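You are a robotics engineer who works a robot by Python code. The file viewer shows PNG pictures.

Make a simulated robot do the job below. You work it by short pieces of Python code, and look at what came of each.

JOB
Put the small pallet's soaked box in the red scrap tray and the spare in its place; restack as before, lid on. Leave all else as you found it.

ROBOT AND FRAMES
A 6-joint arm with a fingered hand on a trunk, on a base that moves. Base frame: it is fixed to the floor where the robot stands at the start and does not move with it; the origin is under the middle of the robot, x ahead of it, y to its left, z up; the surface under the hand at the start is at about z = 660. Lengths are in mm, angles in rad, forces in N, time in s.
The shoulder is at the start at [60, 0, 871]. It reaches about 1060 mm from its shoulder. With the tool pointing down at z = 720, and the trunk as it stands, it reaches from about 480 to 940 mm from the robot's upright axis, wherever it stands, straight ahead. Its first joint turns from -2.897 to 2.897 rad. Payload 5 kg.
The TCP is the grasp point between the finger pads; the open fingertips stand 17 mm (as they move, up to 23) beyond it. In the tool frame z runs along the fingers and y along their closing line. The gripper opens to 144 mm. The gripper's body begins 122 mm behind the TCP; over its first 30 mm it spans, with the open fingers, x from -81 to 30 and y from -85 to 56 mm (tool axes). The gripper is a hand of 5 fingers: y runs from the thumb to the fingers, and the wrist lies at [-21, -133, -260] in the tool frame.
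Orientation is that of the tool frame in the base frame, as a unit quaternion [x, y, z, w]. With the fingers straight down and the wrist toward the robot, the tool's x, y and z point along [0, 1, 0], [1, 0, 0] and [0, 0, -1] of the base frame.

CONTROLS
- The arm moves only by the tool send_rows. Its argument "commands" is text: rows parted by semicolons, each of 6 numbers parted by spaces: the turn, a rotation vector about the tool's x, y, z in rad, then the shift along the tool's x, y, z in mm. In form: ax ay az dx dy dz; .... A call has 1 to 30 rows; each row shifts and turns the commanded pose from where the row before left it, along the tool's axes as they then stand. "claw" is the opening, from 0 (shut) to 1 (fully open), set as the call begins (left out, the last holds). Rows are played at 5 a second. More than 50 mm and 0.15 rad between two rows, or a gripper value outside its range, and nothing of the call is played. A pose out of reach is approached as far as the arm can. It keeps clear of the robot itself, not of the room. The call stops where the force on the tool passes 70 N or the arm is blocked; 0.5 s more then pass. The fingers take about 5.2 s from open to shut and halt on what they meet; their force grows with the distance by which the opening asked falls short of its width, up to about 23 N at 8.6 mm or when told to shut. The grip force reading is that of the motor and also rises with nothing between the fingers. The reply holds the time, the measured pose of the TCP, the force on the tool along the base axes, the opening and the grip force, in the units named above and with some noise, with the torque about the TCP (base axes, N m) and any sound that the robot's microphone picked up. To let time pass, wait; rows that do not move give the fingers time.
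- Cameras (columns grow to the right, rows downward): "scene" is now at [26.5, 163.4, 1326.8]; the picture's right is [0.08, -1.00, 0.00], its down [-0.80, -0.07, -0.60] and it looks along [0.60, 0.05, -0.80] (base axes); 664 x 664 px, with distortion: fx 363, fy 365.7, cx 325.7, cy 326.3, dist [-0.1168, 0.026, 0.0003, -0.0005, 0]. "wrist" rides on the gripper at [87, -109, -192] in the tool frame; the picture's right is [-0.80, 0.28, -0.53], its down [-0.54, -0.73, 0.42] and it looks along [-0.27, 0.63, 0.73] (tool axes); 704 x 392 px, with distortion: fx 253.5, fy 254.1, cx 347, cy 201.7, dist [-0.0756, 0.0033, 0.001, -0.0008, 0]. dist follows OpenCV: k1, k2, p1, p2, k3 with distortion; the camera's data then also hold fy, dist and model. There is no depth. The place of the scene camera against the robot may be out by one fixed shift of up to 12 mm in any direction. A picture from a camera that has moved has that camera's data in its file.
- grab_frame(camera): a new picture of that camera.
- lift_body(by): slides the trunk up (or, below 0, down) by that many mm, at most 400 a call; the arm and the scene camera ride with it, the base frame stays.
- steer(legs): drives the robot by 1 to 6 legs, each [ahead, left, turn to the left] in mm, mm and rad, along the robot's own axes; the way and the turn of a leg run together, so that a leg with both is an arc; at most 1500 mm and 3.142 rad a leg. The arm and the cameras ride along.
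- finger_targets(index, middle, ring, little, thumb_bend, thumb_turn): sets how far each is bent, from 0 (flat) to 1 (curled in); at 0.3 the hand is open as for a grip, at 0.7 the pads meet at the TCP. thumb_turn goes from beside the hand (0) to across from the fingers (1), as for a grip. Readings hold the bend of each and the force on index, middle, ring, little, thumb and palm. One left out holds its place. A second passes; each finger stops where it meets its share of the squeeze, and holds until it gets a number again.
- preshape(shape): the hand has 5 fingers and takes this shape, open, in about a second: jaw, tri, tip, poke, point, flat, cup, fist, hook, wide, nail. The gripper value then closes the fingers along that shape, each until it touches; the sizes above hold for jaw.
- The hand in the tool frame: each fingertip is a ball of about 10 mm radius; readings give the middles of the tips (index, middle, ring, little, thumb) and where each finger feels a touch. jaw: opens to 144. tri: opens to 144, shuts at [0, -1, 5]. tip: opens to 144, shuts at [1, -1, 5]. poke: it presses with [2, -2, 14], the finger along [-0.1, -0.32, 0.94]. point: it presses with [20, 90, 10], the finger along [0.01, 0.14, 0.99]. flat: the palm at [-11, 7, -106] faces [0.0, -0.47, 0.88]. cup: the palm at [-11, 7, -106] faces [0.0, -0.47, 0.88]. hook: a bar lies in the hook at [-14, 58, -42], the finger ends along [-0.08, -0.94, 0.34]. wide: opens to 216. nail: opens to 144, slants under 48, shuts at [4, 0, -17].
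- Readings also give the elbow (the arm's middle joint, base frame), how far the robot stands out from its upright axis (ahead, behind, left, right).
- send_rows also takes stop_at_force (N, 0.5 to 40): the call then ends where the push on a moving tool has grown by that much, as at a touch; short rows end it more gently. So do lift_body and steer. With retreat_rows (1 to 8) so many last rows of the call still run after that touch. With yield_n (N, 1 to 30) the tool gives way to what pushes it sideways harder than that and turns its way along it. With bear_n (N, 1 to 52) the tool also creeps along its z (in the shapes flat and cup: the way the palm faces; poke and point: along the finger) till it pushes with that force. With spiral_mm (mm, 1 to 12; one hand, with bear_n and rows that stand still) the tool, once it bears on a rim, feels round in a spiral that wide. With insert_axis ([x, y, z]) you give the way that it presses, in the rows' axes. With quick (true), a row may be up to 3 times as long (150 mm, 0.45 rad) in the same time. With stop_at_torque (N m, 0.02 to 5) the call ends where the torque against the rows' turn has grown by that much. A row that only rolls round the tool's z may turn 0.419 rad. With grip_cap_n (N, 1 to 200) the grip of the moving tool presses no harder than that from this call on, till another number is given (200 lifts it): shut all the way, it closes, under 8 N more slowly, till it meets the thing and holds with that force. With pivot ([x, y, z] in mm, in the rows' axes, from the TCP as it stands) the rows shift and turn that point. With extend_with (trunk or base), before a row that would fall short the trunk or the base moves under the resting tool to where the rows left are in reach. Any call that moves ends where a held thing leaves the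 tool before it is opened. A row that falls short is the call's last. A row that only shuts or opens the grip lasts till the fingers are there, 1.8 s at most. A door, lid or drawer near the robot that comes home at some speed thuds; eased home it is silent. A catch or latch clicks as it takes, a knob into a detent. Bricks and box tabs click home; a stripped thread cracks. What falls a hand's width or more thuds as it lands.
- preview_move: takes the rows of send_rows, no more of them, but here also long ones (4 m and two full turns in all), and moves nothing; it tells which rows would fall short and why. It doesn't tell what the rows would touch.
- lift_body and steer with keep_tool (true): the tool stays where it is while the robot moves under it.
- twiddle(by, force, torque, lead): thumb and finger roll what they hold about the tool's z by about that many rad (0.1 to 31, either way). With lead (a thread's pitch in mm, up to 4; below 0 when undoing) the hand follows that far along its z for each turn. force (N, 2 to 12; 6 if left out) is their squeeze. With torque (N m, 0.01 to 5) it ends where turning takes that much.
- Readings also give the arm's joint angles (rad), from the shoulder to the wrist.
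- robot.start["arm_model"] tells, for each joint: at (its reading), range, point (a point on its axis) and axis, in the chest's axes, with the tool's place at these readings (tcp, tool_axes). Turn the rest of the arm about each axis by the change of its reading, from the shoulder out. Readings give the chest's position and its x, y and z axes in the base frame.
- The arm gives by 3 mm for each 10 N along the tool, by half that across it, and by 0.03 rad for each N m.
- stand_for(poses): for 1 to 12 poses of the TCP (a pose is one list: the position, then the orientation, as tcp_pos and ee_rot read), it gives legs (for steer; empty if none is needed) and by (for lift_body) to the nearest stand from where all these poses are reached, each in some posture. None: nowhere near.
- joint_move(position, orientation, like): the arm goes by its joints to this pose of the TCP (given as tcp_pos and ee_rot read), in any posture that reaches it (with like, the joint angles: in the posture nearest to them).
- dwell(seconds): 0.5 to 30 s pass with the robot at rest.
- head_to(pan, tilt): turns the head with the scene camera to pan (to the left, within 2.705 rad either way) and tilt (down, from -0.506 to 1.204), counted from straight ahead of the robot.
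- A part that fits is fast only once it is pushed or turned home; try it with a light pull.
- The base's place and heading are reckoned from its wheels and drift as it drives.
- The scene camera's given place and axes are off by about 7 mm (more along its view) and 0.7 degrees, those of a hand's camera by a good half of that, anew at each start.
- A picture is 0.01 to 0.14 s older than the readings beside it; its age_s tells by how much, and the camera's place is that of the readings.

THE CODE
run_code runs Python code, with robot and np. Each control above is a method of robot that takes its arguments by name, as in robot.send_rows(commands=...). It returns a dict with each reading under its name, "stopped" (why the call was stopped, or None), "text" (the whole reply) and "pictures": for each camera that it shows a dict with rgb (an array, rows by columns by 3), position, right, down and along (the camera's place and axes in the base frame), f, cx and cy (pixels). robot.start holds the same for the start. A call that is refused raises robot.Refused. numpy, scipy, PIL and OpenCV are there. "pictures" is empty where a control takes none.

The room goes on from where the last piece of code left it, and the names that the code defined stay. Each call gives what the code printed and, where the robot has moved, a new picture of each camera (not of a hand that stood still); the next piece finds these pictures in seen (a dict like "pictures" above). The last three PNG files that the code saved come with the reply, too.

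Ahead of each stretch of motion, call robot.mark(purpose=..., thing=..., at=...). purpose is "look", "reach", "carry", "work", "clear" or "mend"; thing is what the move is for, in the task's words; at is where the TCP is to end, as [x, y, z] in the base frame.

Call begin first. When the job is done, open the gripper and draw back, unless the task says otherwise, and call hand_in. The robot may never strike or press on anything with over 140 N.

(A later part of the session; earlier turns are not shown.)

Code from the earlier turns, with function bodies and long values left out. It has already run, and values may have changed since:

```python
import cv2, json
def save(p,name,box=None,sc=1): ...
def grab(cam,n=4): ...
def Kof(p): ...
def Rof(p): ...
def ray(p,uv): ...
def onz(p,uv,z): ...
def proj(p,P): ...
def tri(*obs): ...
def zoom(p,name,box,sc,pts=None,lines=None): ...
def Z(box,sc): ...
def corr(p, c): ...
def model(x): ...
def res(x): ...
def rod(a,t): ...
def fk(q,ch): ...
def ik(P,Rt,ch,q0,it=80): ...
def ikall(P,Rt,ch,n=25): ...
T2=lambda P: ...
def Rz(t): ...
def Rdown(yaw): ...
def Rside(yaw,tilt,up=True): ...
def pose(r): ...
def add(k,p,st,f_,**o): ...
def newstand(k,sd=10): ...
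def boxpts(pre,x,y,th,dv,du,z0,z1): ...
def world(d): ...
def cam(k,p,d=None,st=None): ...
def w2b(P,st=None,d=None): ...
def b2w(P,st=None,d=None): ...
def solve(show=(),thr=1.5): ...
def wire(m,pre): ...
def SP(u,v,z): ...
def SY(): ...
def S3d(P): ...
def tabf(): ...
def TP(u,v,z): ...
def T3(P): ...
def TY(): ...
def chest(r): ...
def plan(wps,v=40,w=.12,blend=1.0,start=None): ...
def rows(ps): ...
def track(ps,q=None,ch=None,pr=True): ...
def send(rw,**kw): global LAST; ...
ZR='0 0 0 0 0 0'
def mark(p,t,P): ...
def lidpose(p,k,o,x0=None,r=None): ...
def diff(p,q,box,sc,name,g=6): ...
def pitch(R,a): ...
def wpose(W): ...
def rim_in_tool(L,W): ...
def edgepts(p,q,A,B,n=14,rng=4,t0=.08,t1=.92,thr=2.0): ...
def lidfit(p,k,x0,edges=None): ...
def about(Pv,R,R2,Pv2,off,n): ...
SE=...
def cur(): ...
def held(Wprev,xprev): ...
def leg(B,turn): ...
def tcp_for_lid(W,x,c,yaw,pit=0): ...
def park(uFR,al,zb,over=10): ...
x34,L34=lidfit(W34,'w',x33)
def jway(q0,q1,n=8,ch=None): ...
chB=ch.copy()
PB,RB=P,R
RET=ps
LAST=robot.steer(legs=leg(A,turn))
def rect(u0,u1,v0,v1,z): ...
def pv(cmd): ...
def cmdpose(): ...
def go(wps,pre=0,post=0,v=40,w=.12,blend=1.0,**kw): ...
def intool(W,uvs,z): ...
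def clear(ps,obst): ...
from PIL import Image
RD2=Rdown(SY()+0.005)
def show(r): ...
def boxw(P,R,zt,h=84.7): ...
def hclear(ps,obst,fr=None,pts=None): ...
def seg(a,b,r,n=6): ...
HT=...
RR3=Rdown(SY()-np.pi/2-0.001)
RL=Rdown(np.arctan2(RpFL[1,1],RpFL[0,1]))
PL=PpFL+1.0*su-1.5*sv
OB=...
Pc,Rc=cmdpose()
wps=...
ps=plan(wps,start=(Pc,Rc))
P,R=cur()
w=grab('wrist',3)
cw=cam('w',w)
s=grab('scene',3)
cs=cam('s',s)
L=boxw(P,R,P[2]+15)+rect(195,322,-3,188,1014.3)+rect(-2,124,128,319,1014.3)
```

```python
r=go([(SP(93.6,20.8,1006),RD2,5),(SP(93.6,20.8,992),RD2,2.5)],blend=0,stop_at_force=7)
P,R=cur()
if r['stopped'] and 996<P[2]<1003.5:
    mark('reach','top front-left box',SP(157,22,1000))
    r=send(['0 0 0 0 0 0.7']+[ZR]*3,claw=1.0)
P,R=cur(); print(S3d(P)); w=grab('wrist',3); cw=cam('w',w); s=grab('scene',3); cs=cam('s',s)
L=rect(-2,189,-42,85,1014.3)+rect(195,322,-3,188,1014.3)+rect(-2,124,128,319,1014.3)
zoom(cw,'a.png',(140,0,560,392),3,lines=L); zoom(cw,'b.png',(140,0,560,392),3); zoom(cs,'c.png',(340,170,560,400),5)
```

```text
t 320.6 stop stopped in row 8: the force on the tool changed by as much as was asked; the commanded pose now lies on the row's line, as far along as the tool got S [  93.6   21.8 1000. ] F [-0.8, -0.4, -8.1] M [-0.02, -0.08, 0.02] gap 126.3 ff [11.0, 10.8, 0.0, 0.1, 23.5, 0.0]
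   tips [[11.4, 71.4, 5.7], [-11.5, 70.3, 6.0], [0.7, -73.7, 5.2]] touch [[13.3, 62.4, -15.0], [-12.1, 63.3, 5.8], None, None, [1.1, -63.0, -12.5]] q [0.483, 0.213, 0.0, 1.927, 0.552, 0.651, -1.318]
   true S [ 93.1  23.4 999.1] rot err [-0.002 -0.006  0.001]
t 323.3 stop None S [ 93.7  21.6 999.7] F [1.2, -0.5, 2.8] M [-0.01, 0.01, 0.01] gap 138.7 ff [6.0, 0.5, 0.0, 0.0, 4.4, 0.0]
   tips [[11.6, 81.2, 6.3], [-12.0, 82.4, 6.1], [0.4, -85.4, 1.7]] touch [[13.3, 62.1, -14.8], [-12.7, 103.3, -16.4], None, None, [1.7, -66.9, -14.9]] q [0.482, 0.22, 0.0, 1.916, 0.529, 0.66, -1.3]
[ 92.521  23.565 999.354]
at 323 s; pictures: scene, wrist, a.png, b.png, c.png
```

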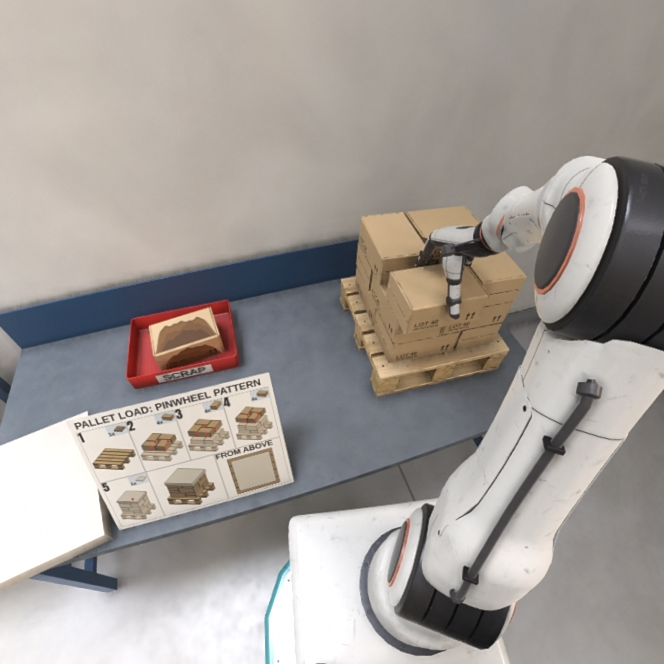

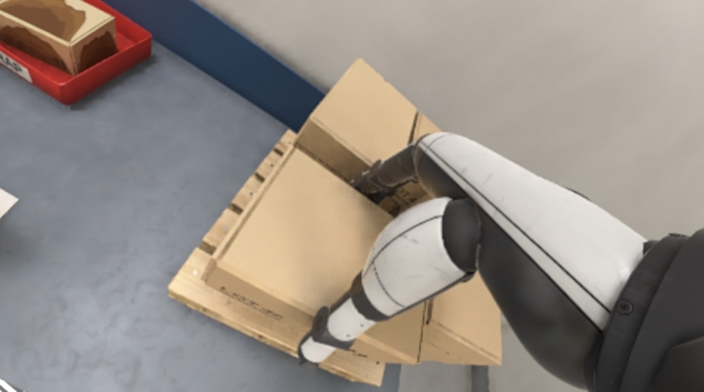

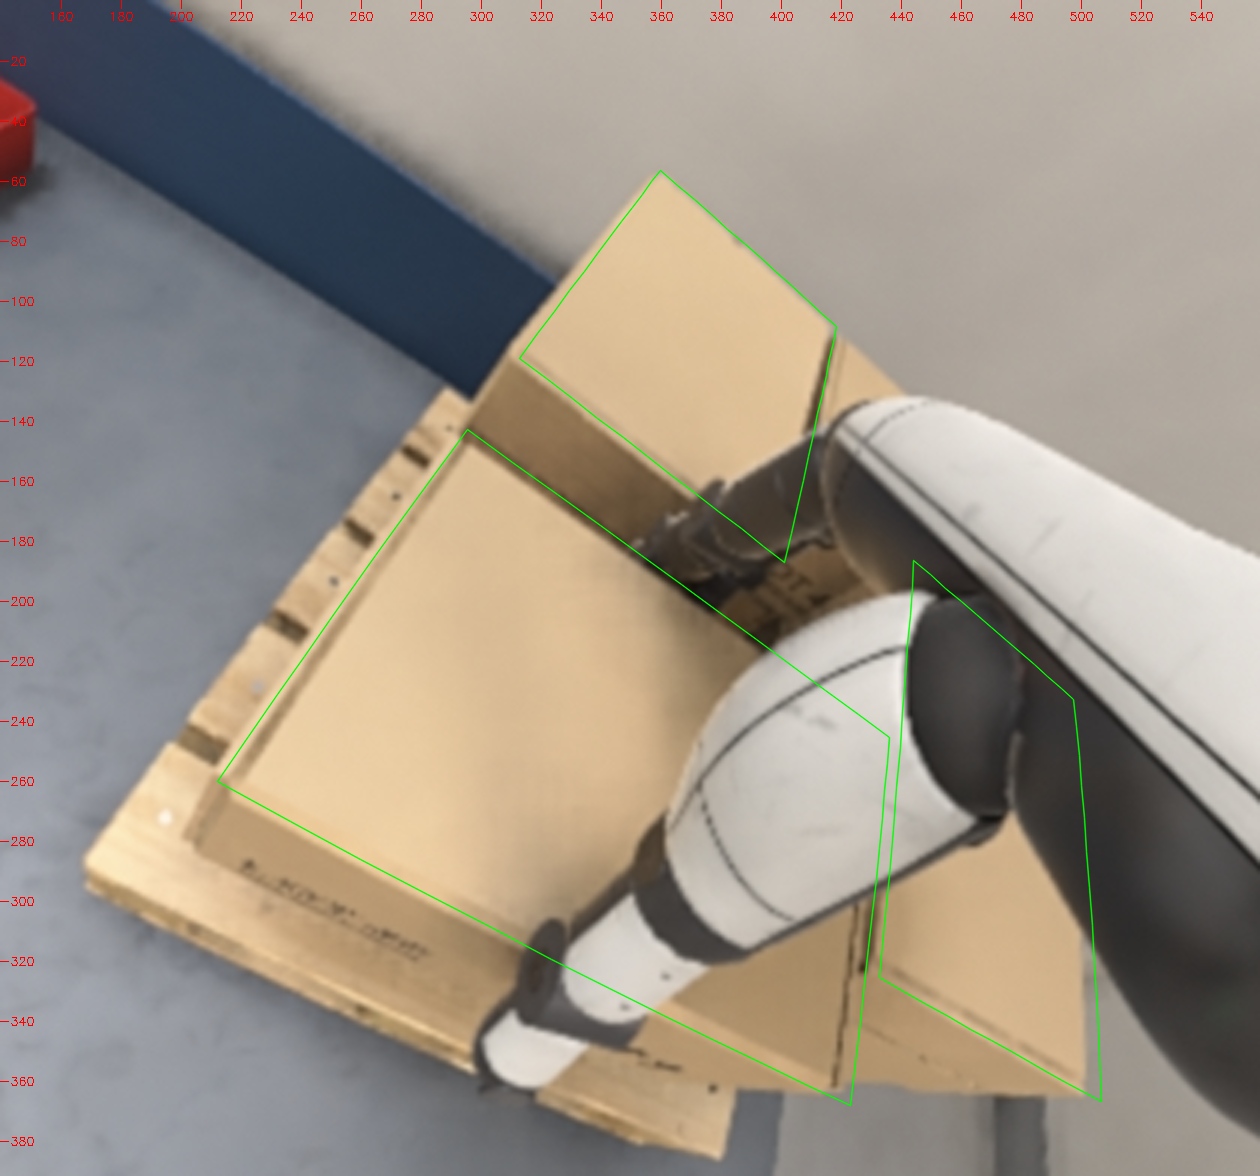

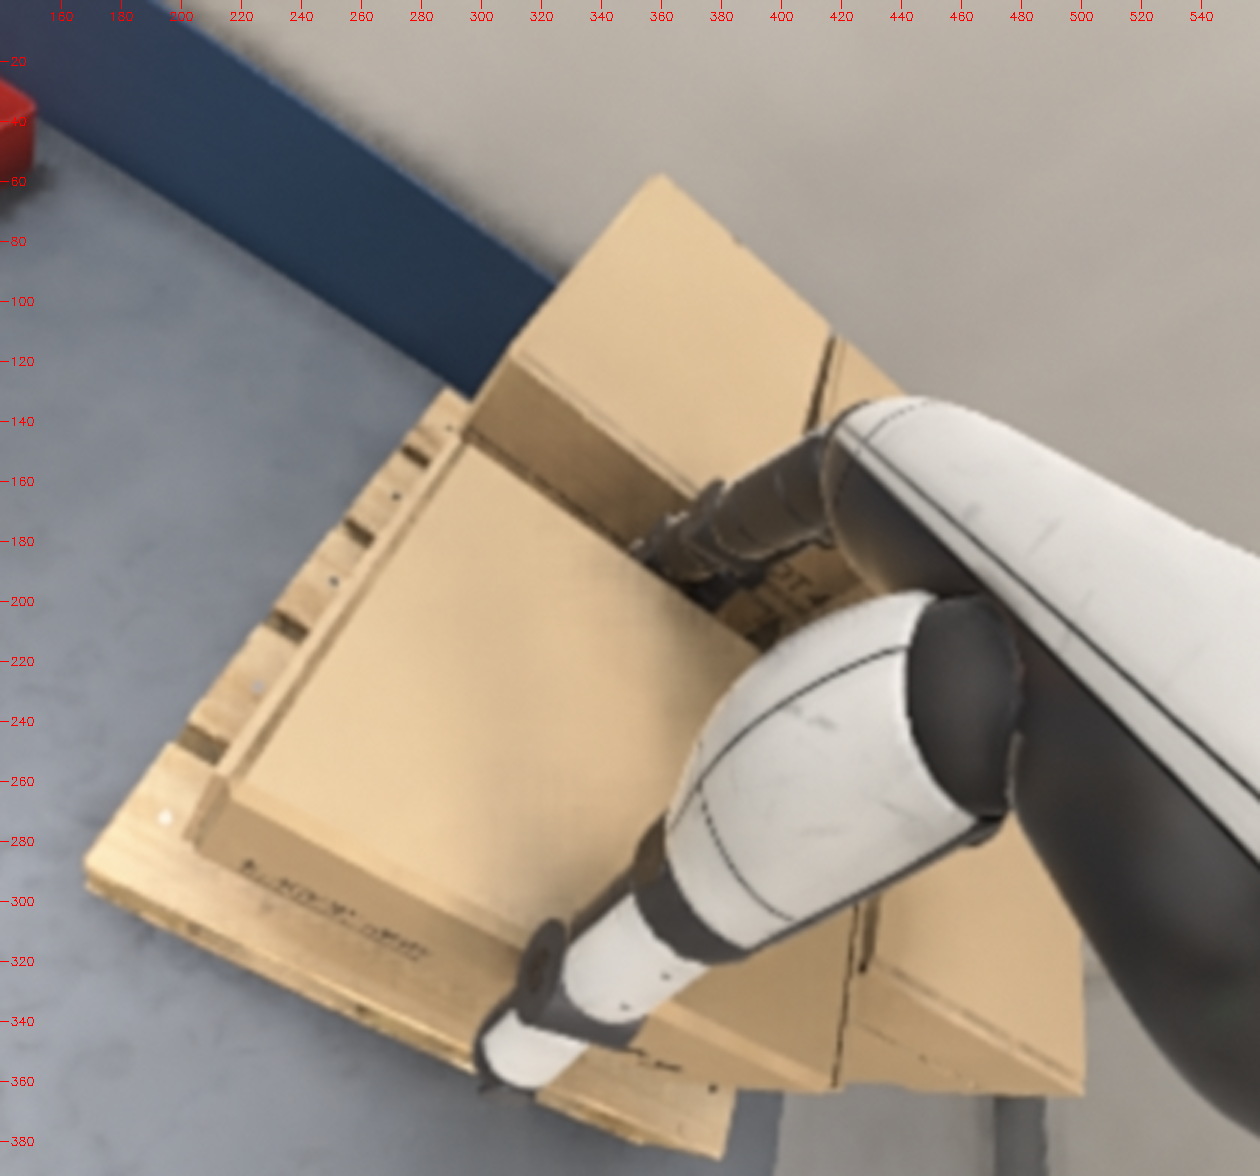

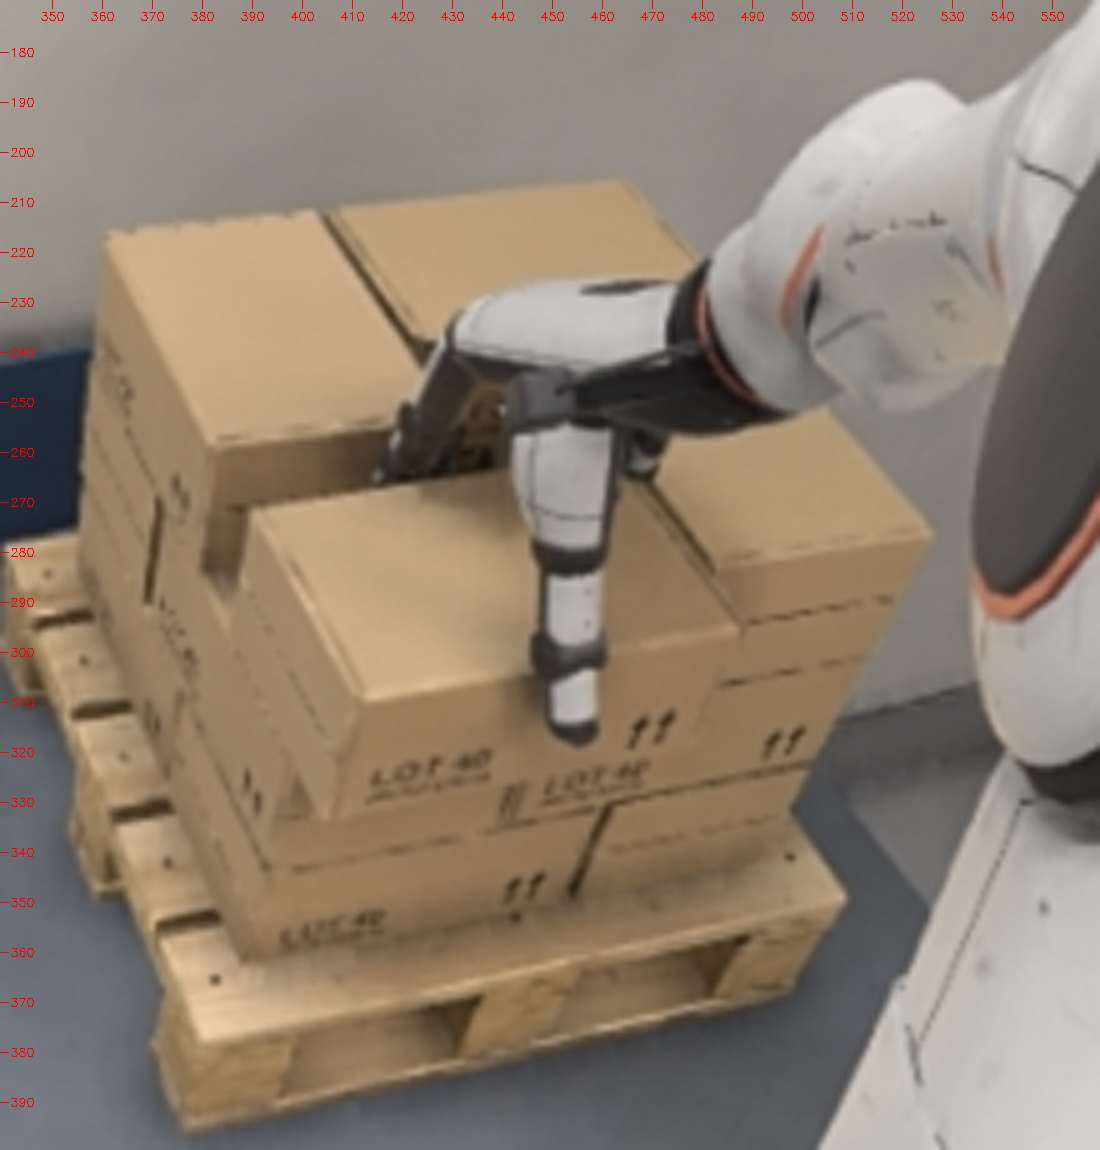

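```python
r=go([(SP(93.6,19.3,1010),RD2,6),(SP(157,19.3,1010),RD2,12),(SP(157,20,1000.3),RD2,4)],blend=.4)
if not r['stopped'] and abs(r['force'][2])<6:
    r=send([ZR]*7,claw=0)
    P,R=cur(); print(S3d(P))
w=grab('wrist',3); cw=cam('w',w)
zoom(cw,'a.png',(60,0,500,392),3,lines=L)
```

```text
t 326.0 stop None S [ 156.6   20.8 1001.9] F [2.2, 0.9, 1.3] M [0.02, -0.07, 0.0] gap 142.6 ff [1.5, 0.0, 0.0, 0.0, 0.0, 0.0]
   tips [[11.6, 81.2, 6.3], [-11.3, 82.8, 5.8], [-0.2, -82.6, 2.9]] touch [[12.6, 63.1, -12.9], None, None, None, None] q [0.581, 0.311, 0.0, 1.787, 0.511, 0.757, -1.4]
   true S [ 155.5   21.9 1001.4] rot err [ 0.003 -0.     0.001]
t 328.7 stop None S [ 156.1   20.2 1001.3] F [-0.3, 0.3, 1.5] M [0.12, -0.29, 0.08] gap 131.7 ff [12.4, 10.4, 0.0, 0.1, 24.2, 0.0]
   tips [[12.2, 77.4, 6.5], [-12.1, 70.4, 6.1], [-0.4, -76.0, 4.3]] touch [[12.4, 62.8, -12.6], [-12.4, 62.9, 5.5], None, None, [0.8, -65.5, -14.5]] q [0.581, 0.309, 0.0, 1.792, 0.524, 0.754, -1.412]
[ 155.747   21.523 1001.179]
at 329 s; pictures: scene, wrist, a.png
```

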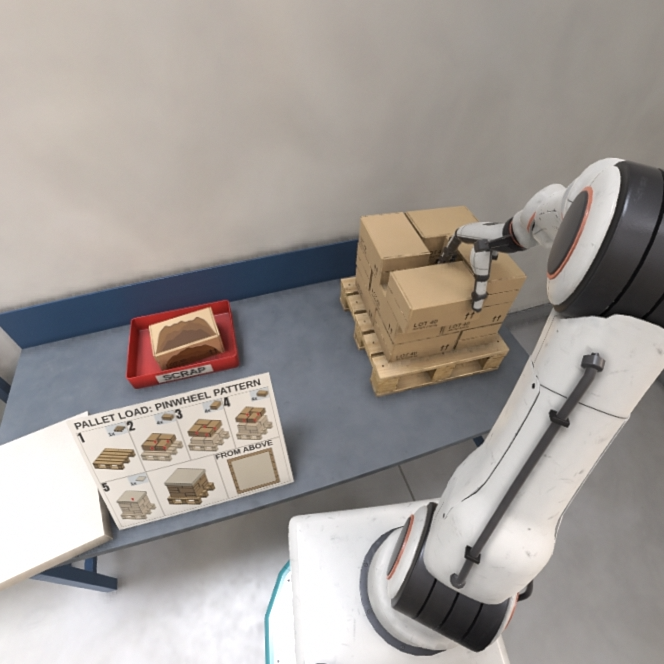

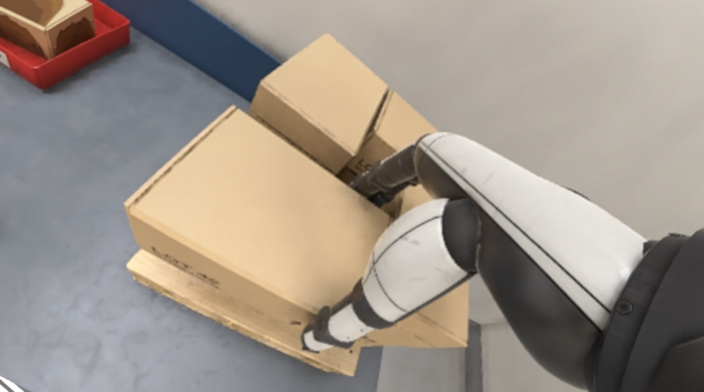

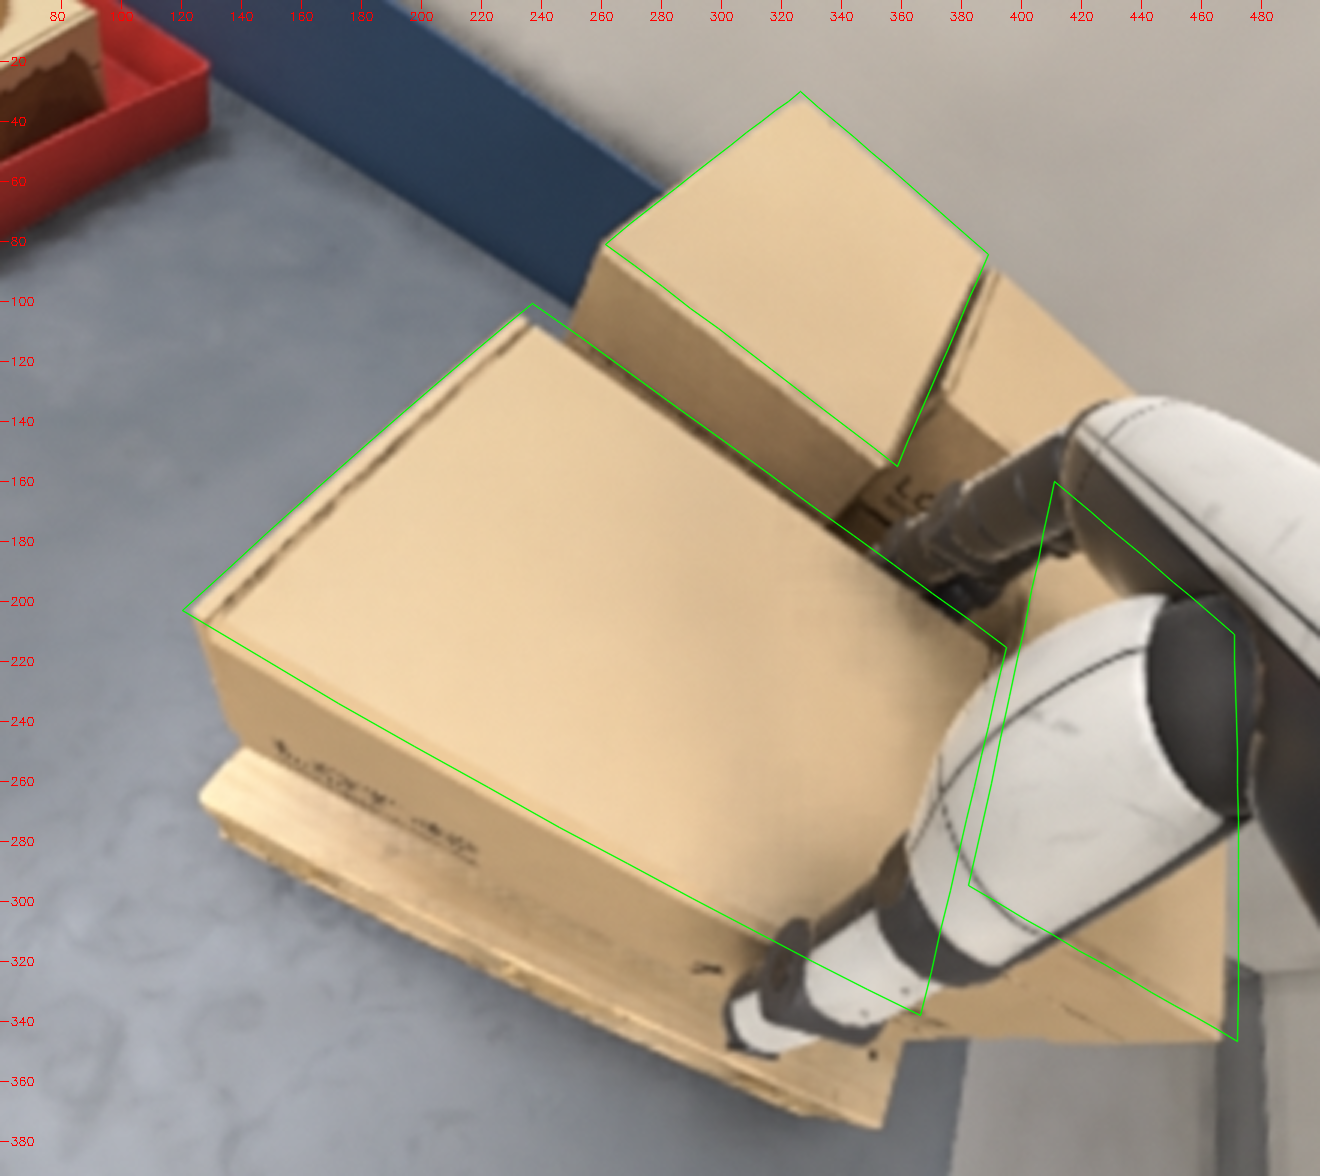

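```python
mark('work','top front-left box',SP(157,63,1001))
r=go([(SP(157.3,63.3,1000.5),Rdown(SY()-0.010),5)],blend=.5,stop_at_force=12)
w=grab('wrist',3); cw=cam('w',w); s=grab('scene',3); cs=cam('s',s)
zoom(cw,'b.png',(60,0,500,392),3); zoom(cs,'c.png',(340,185,540,400),5)
```

```text
t 331.2 stop None S [ 157.5   63.6 1000.9] F [-4.9, -0.9, 3.5] M [0.14, -0.31, 0.25] gap 131.1 ff [11.6, 9.2, 0.0, 0.0, 25.7, 0.1]
   tips [[11.9, 74.9, 6.8], [-13.2, 68.9, 6.3], [-1.0, -77.2, 3.9]] touch [[12.7, 61.3, -12.2], [-12.6, 60.5, 7.2], None, None, [-0.4, -66.0, -14.5]] q [0.536, 0.393, 0.0, 1.676, 0.485, 0.749, -1.325]
   true S [ 157.    62.4 1001.7] rot err [ 0.005 -0.008  0.012]
at 331 s; pictures: scene, wrist, b.png, c.png
```

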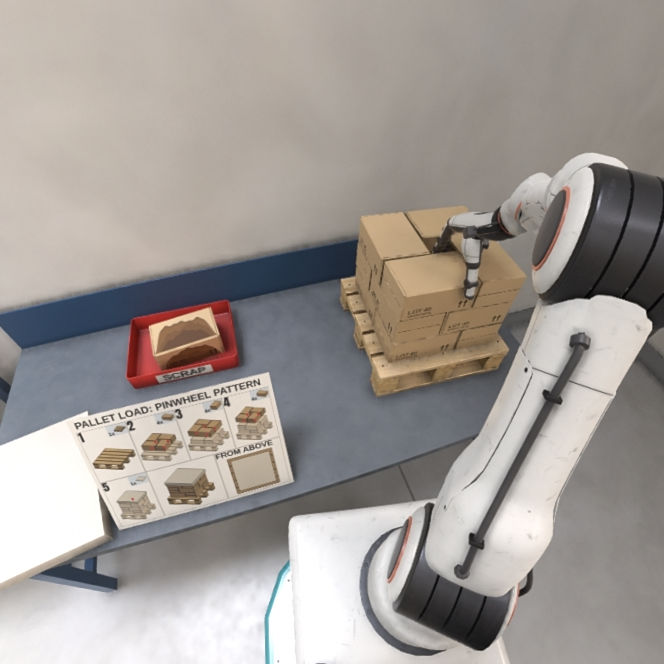

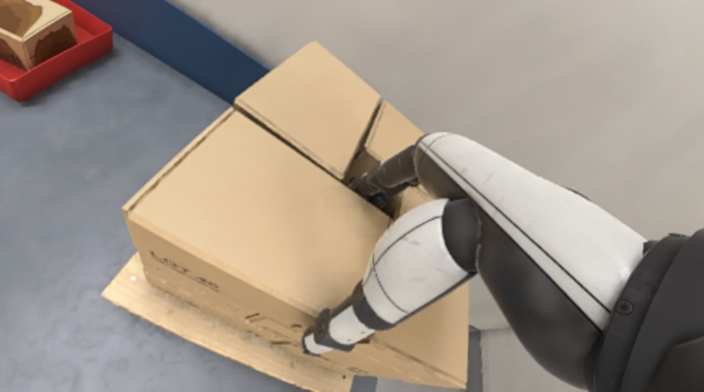

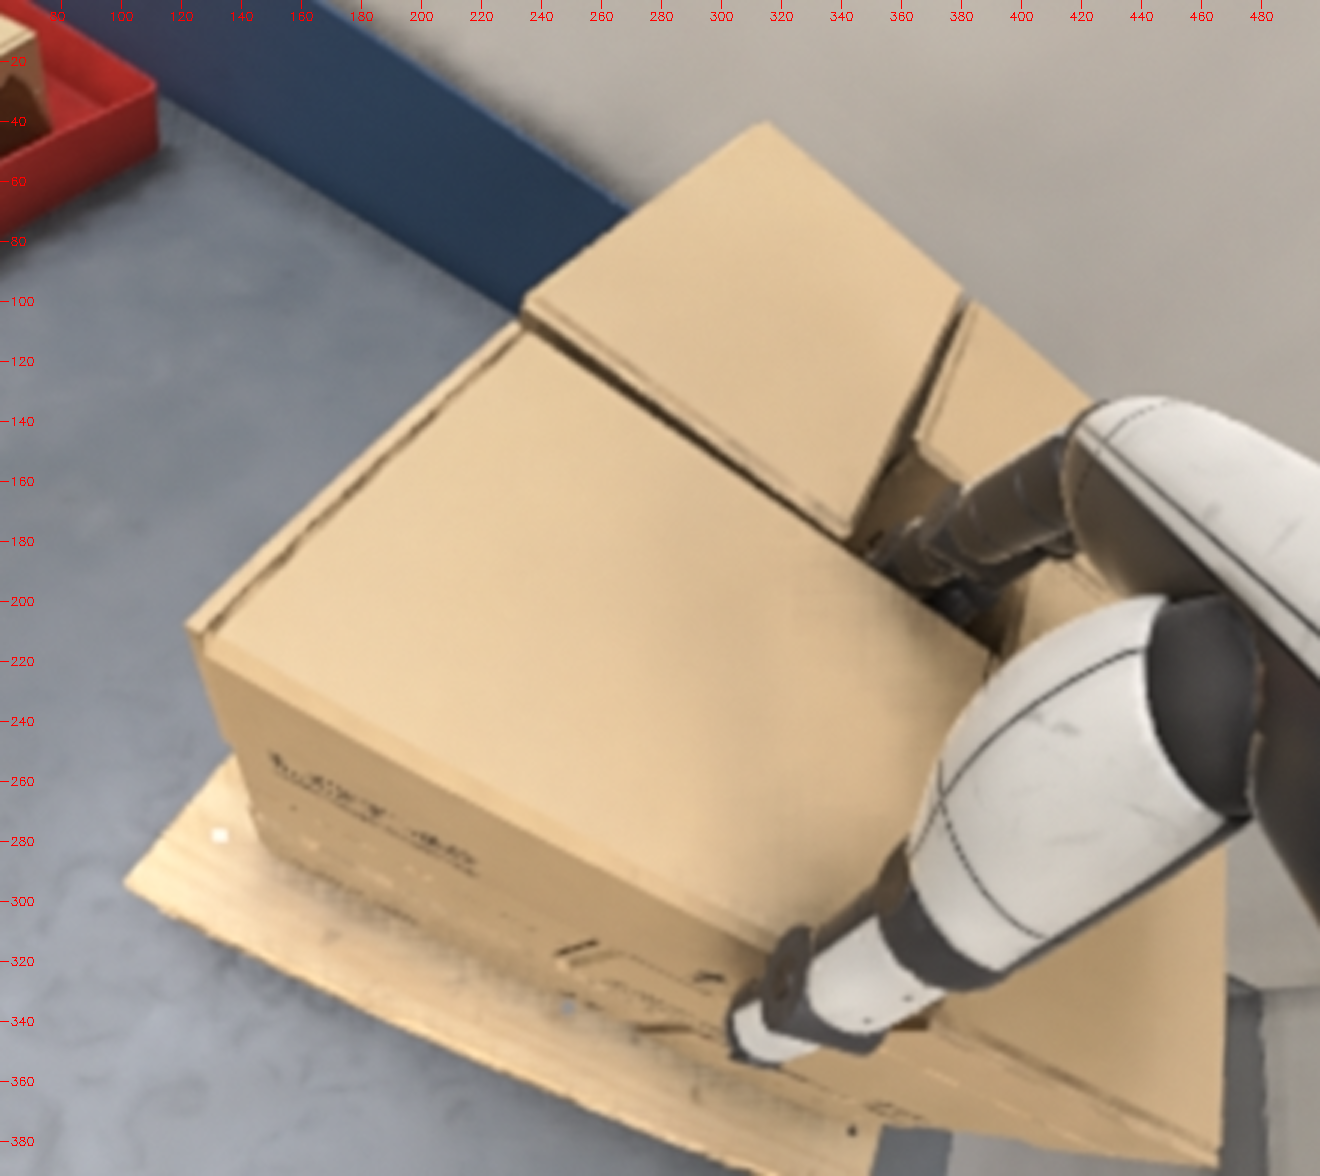

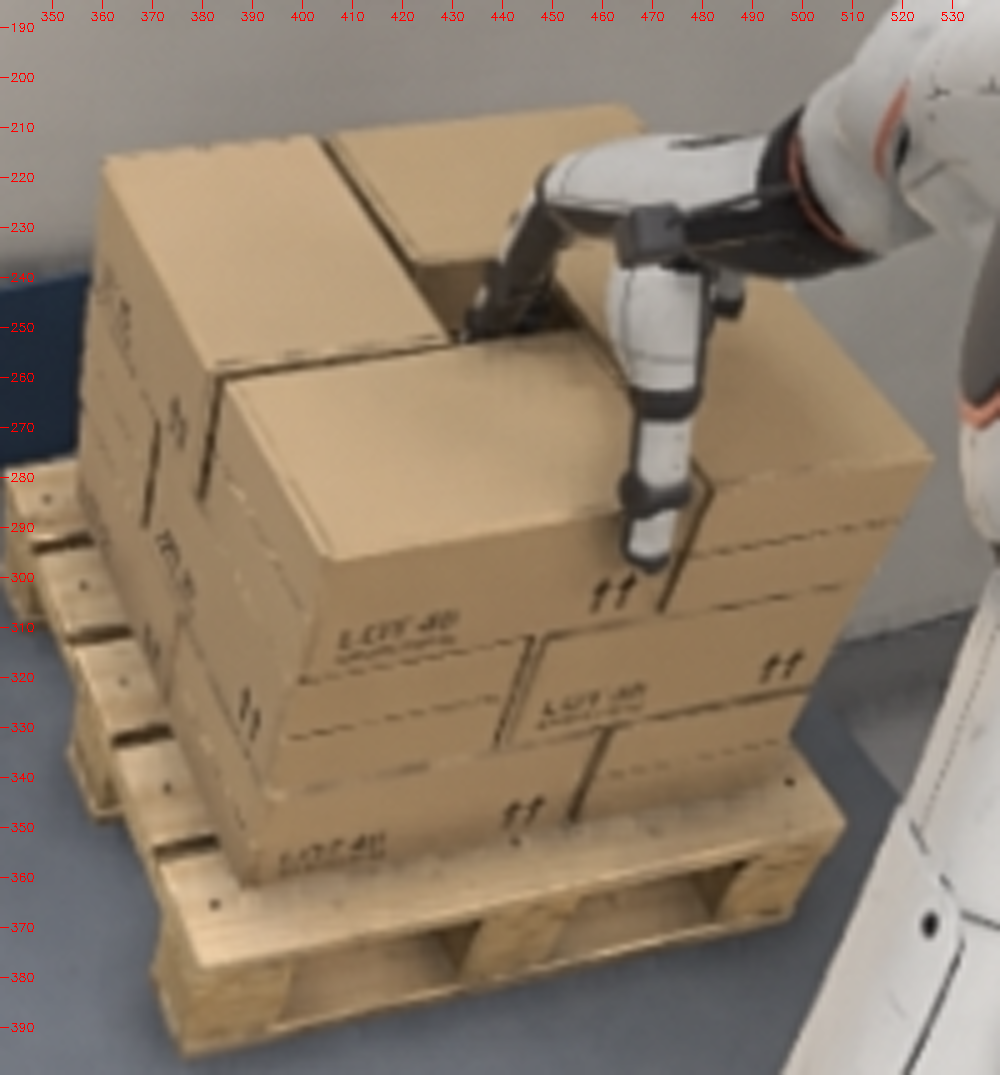

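```python
r=go([(SP(157.3,64.3,1000.5),Rdown(SY()-0.022),1)],blend=0,w=.006)
mark('clear','top front-left box',SP(157,62,1100))
r=send(['0 0 0 0 -1.5 -1.5','0 0 0 0 -1.2 -1.5',ZR,ZR],claw=1.0)
print(len(RET)); print([p.round(0).tolist() for p,_ in RET]); print(chB, PB, RB, x34)
```

```text
t 332.4 stop None S [ 157.6   63.2 1001.7] F [-2.5, -0.6, 1.2] M [0.14, -0.28, 0.32] gap 132.0 ff [12.7, 8.5, 0.0, 0.0, 23.8, 0.0]
   tips [[12.6, 76.0, 6.6], [-13.3, 68.8, 5.8], [-1.2, -79.6, 3.8]] touch [[13.1, 61.2, -12.9], [-13.4, 61.3, 6.8], None, None, [0.1, -65.6, -13.2]] q [0.529, 0.394, 0.0, 1.672, 0.468, 0.744, -1.29]
   true S [ 156.6   64.5 1001.7] rot err [ 0.004 -0.003  0.01 ]
t 334.7 stop None S [ 158.2   61.7 1002.2] F [1.7, 0.2, 0.1] M [-0.02, 0.02, -0.05] gap 134.8 ff [1.2, 0.0, 0.0, 0.0, 0.1, 0.1]
   tips [[11.5, 79.0, 6.2], [-12.9, 75.1, 6.3], [0.3, -83.4, 3.8]] touch [[13.1, 64.8, -11.6], None, None, None, None] q [0.531, 0.387, 0.0, 1.676, 0.452, 0.742, -1.267]
30
[[56.0, 1195.0, 683.0], [51.0, 1193.0, 685.0], [39.0, 1187.0, 692.0], [24.0, 1180.0, 708.0], [14.0, 1176.0, 740.0], [11.0, 1174.0, 779.0], [17.0, 1175.0, 807.0], [31.0, 1180.0, 825.0], [46.0, 1186.0, 841.0], [58.0, 1191.0, 858.0], [68.0, 1197.0, 873.0], [77.0, 1202.0, 889.0], [85.0, 1207.0, 904.0], [90.0, 1211.0, 918.0], [95.0, 1215.0, 932.0], [99.0, 1218.0, 945.0], [101.0, 1220.0, 958.0], [104.0, 1221.0, 971.0], [105.0, 1221.0, 983.0], [106.0, 1219.0, 995.0], [106.0, 1216.0, 1007.0], [107.0, 1212.0, 1019.0], [107.0, 1207.0, 1031.0], [107.0, 1200.0, 1044.0], [108.0, 1192.0, 1057.0], [108.0, 1183.0, 1071.0], [109.0, 1172.0, 1087.0], [110.0, 1161.0, 1103.0], [110.0, 1153.0, 1116.0], [110.0, 1150.0, 1120.0]]
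[-504.9   1256.6   1110.4      0.248] [  55.92  1194.526  683.02 ] [[ 0.408 -0.309  0.859]
 [-0.913 -0.115  0.392]
 [-0.023 -0.944 -0.329]] [ 224.351 1252.682  702.198   -0.002    0.005    0.419]
at 335 s; pictures: scene, wrist
```

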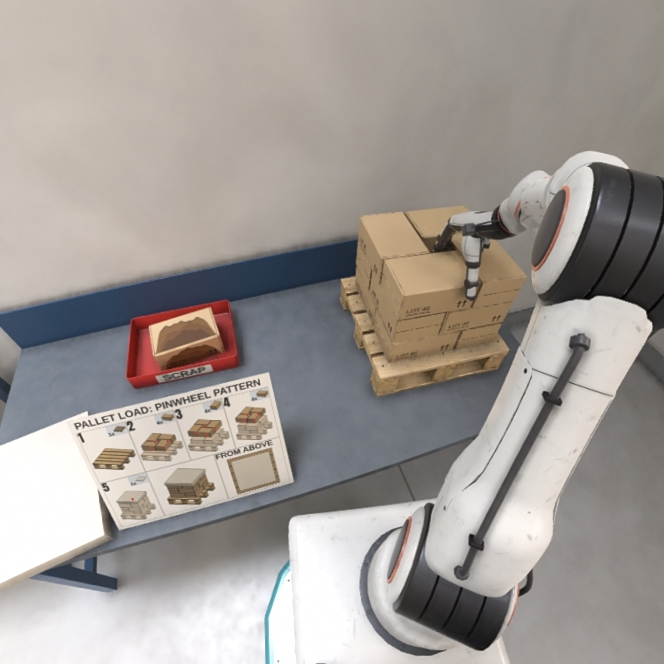

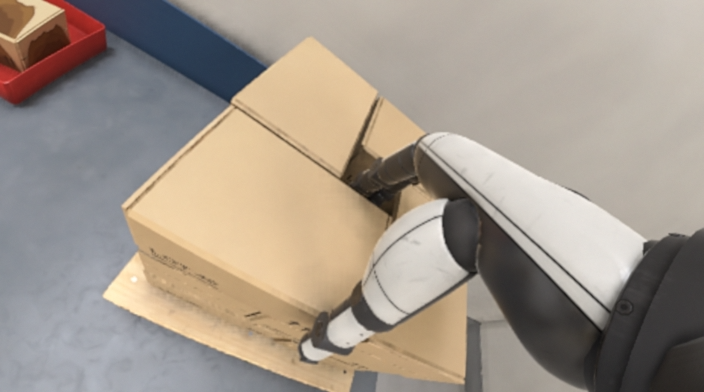

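```python
ch=chest(LAST); Pd=np.r_[ch[:2],0]+Rz(ch[3])@np.array([570,-255,1120.]); Rd=Rdown(ch[3]+.156)
mark('clear','top front-left box',Pd)
wps=[(SP(157.5,62.5,1050),Rdown(SY()-0.01),13),(Pd,Rd,32)]
ps=plan(wps,start=cmdpose()); Q=track(ps)
r=go(wps)
sTop=grab('scene',6); cs=cam('s',sTop); wTop=grab('wrist',4); cw=cam('w',wTop)
L=rect(-3,322,-3.5,319,1014.3)
zoom(cs,'a.png',(340,185,540,400),5,lines=L); zoom(cs,'b.png',(340,185,540,400),5); zoom(cw,'c.png',(140,20,520,392),3,lines=L)
print(T3(np.r_[chest(LAST)[:2],0]), chest(LAST), TY(), leg(TP(1615,-550,0),.19))
```

```text
10 rows; err 0.0001 max step 0.06 min [ 0.53  0.11  1.64  0.31  0.74 -1.38] max [ 0.66  0.38  1.74  0.46  1.05 -1.23] end [ 0.66  0.11  1.74  0.31  1.05 -1.38]
t 340.1 stop None S [ 158.2  -32.6 1120.5] F [-0.9, -0.5, -0.7] M [-0.02, 0.01, -0.03] gap 137.2 ff [0.0, 0.0, 0.1, 0.0, 0.0, 0.0]
   tips [[12.3, 80.5, 5.2], [-12.4, 82.4, 5.1], [0.3, -83.4, 3.8]] touch None q [0.66, 0.11, 0.0, 1.744, 0.309, 1.049, -1.375]
   true S [ 158.8  -32.1 1120.2] rot err [-0.003  0.001 -0.006]
[ 696.066 -326.166    0.   ] [ -71.8   413.   1111.1     0.04] 0.2412267704173381 [[-320.47640608367647, 891.3654634221149, 0.19]]
at 344 s; pictures: scene, wrist, a.png, b.png, c.png
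```

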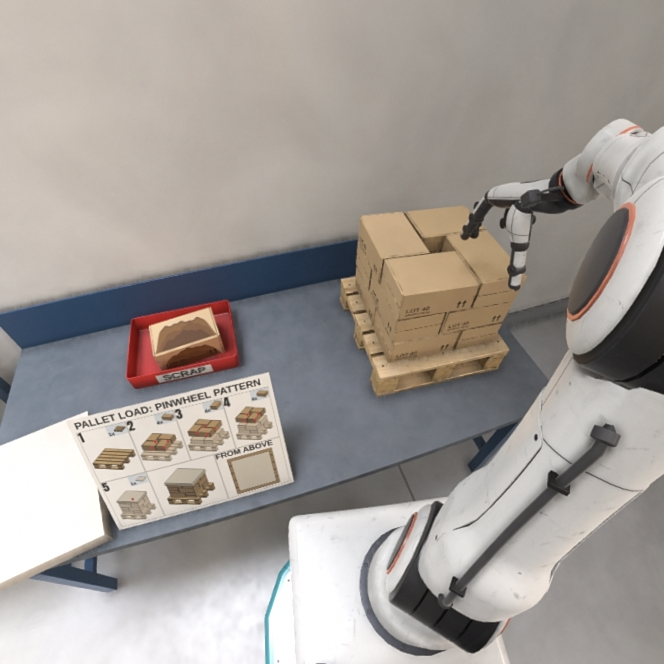

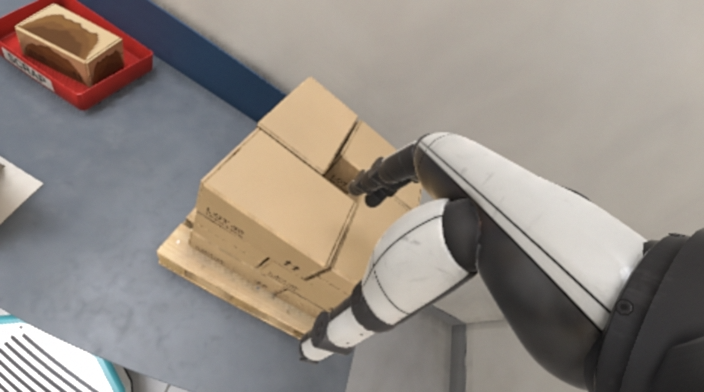

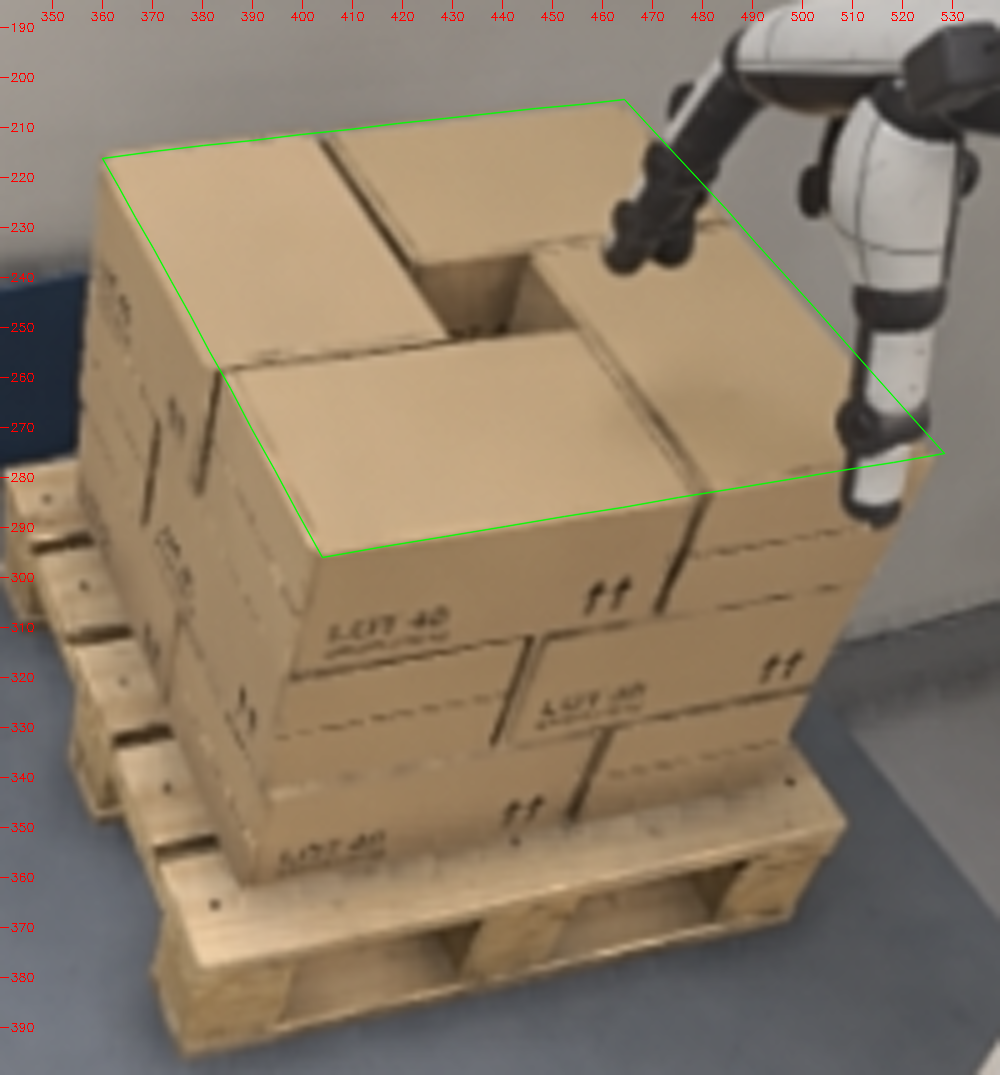

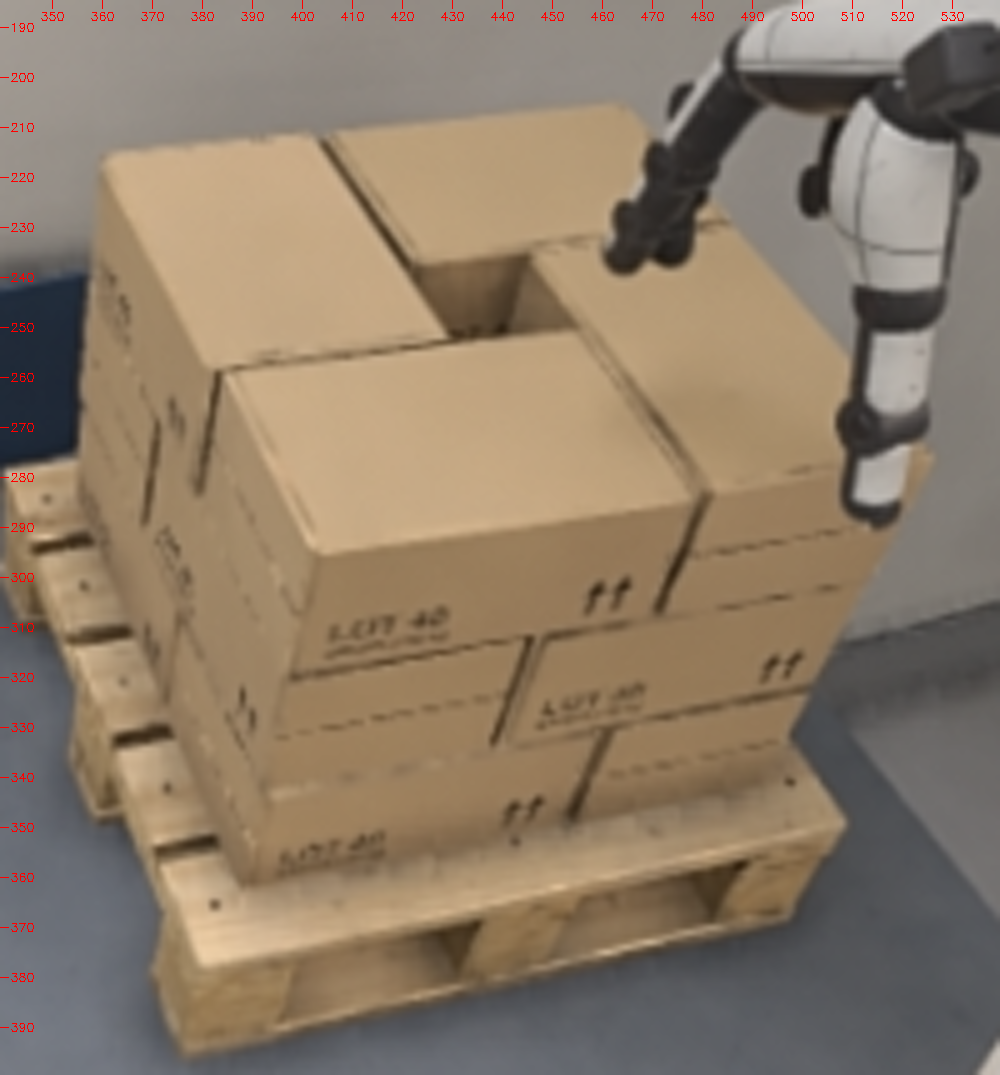

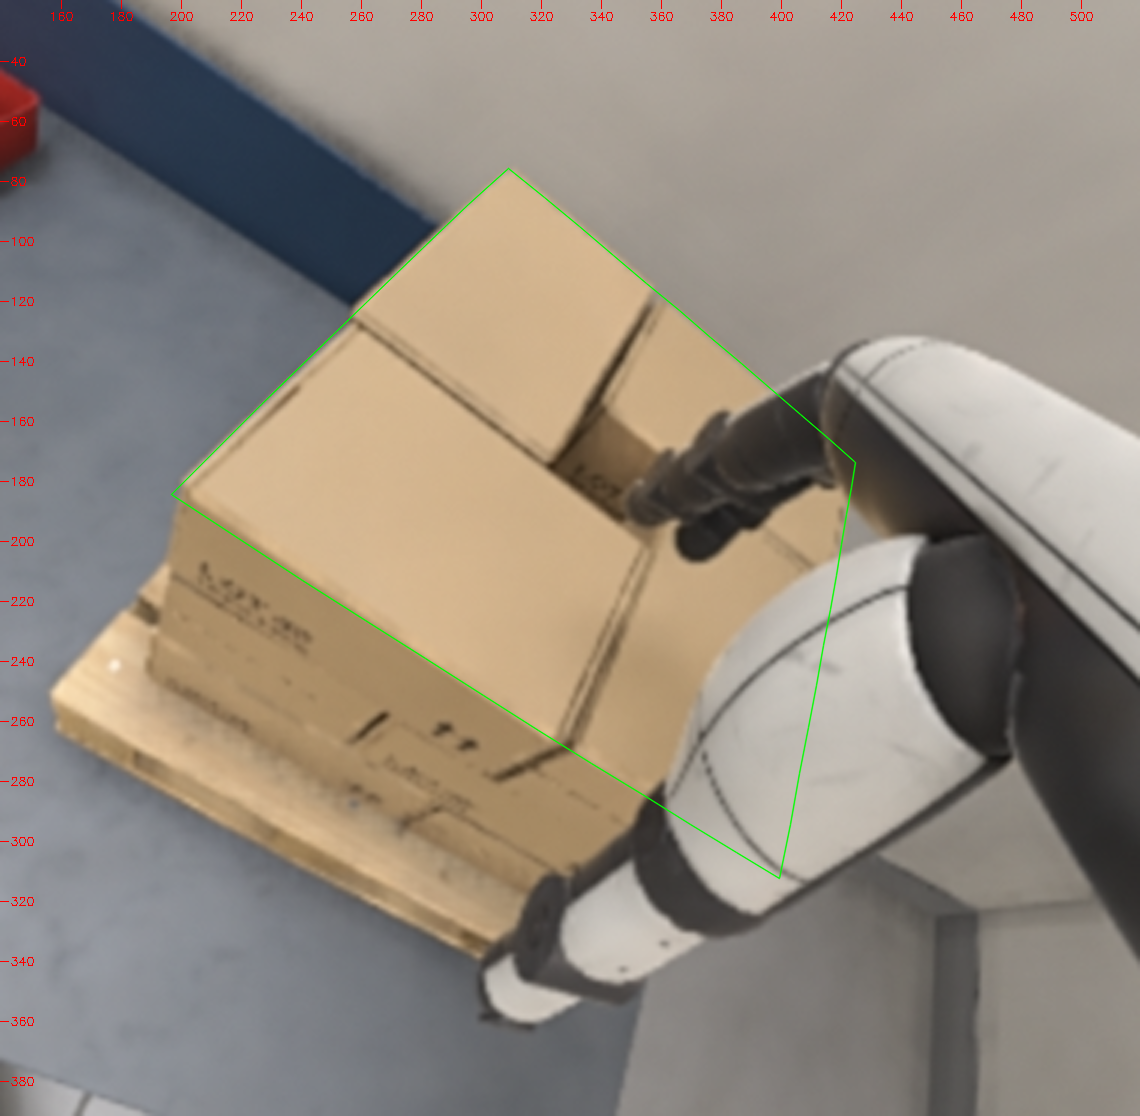

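```python
ch3=chest(LAST).copy()
mark('reach','lid',TP(1425,-25,683))
LAST=robot.steer(legs=leg(TP(1615,-550,0),.19)); show(LAST); print(chest(LAST), T3(np.r_[chest(LAST)[:2],0]))
s4=grab('scene',5); Image.fromarray(cv2.resize(s4['rgb'],None,fx=2,fy=2,interpolation=cv2.INTER_CUBIC)).save('a.png')
print(SE)
```

```text
t 349.5 stop None S [-868.7 -286.  1121.4] F [-0.2, -0.6, 0.4] M [0.01, 0.01, 0.0] gap 137.2 ff [0.0, 0.0, 0.0, 0.0, 0.1, 0.0]
   tips [[12.3, 80.5, 5.2], [-12.4, 82.4, 5.1], [0.3, -83.4, 3.8]] touch None q [0.66, 0.113, 0.0, 1.738, 0.307, 1.056, -1.384]
[-533.8   1241.3   1110.5      0.275] [1610.752 -576.913    0.   ]
[('lBL', 'lBR', 0.05, 0.95), ('lBL', 'lFL', 0.05, 0.95), ('lFL', 'lFR', 0.03, 0.35), ('lFLb', 'lFRb', 0.03, 0.35), ('lBR', 'lFR', 0.05, 0.6), ('lBLb', 'lFLb', 0.1, 0.95)]
at 351 s; pictures: scene, wrist, a.png
```

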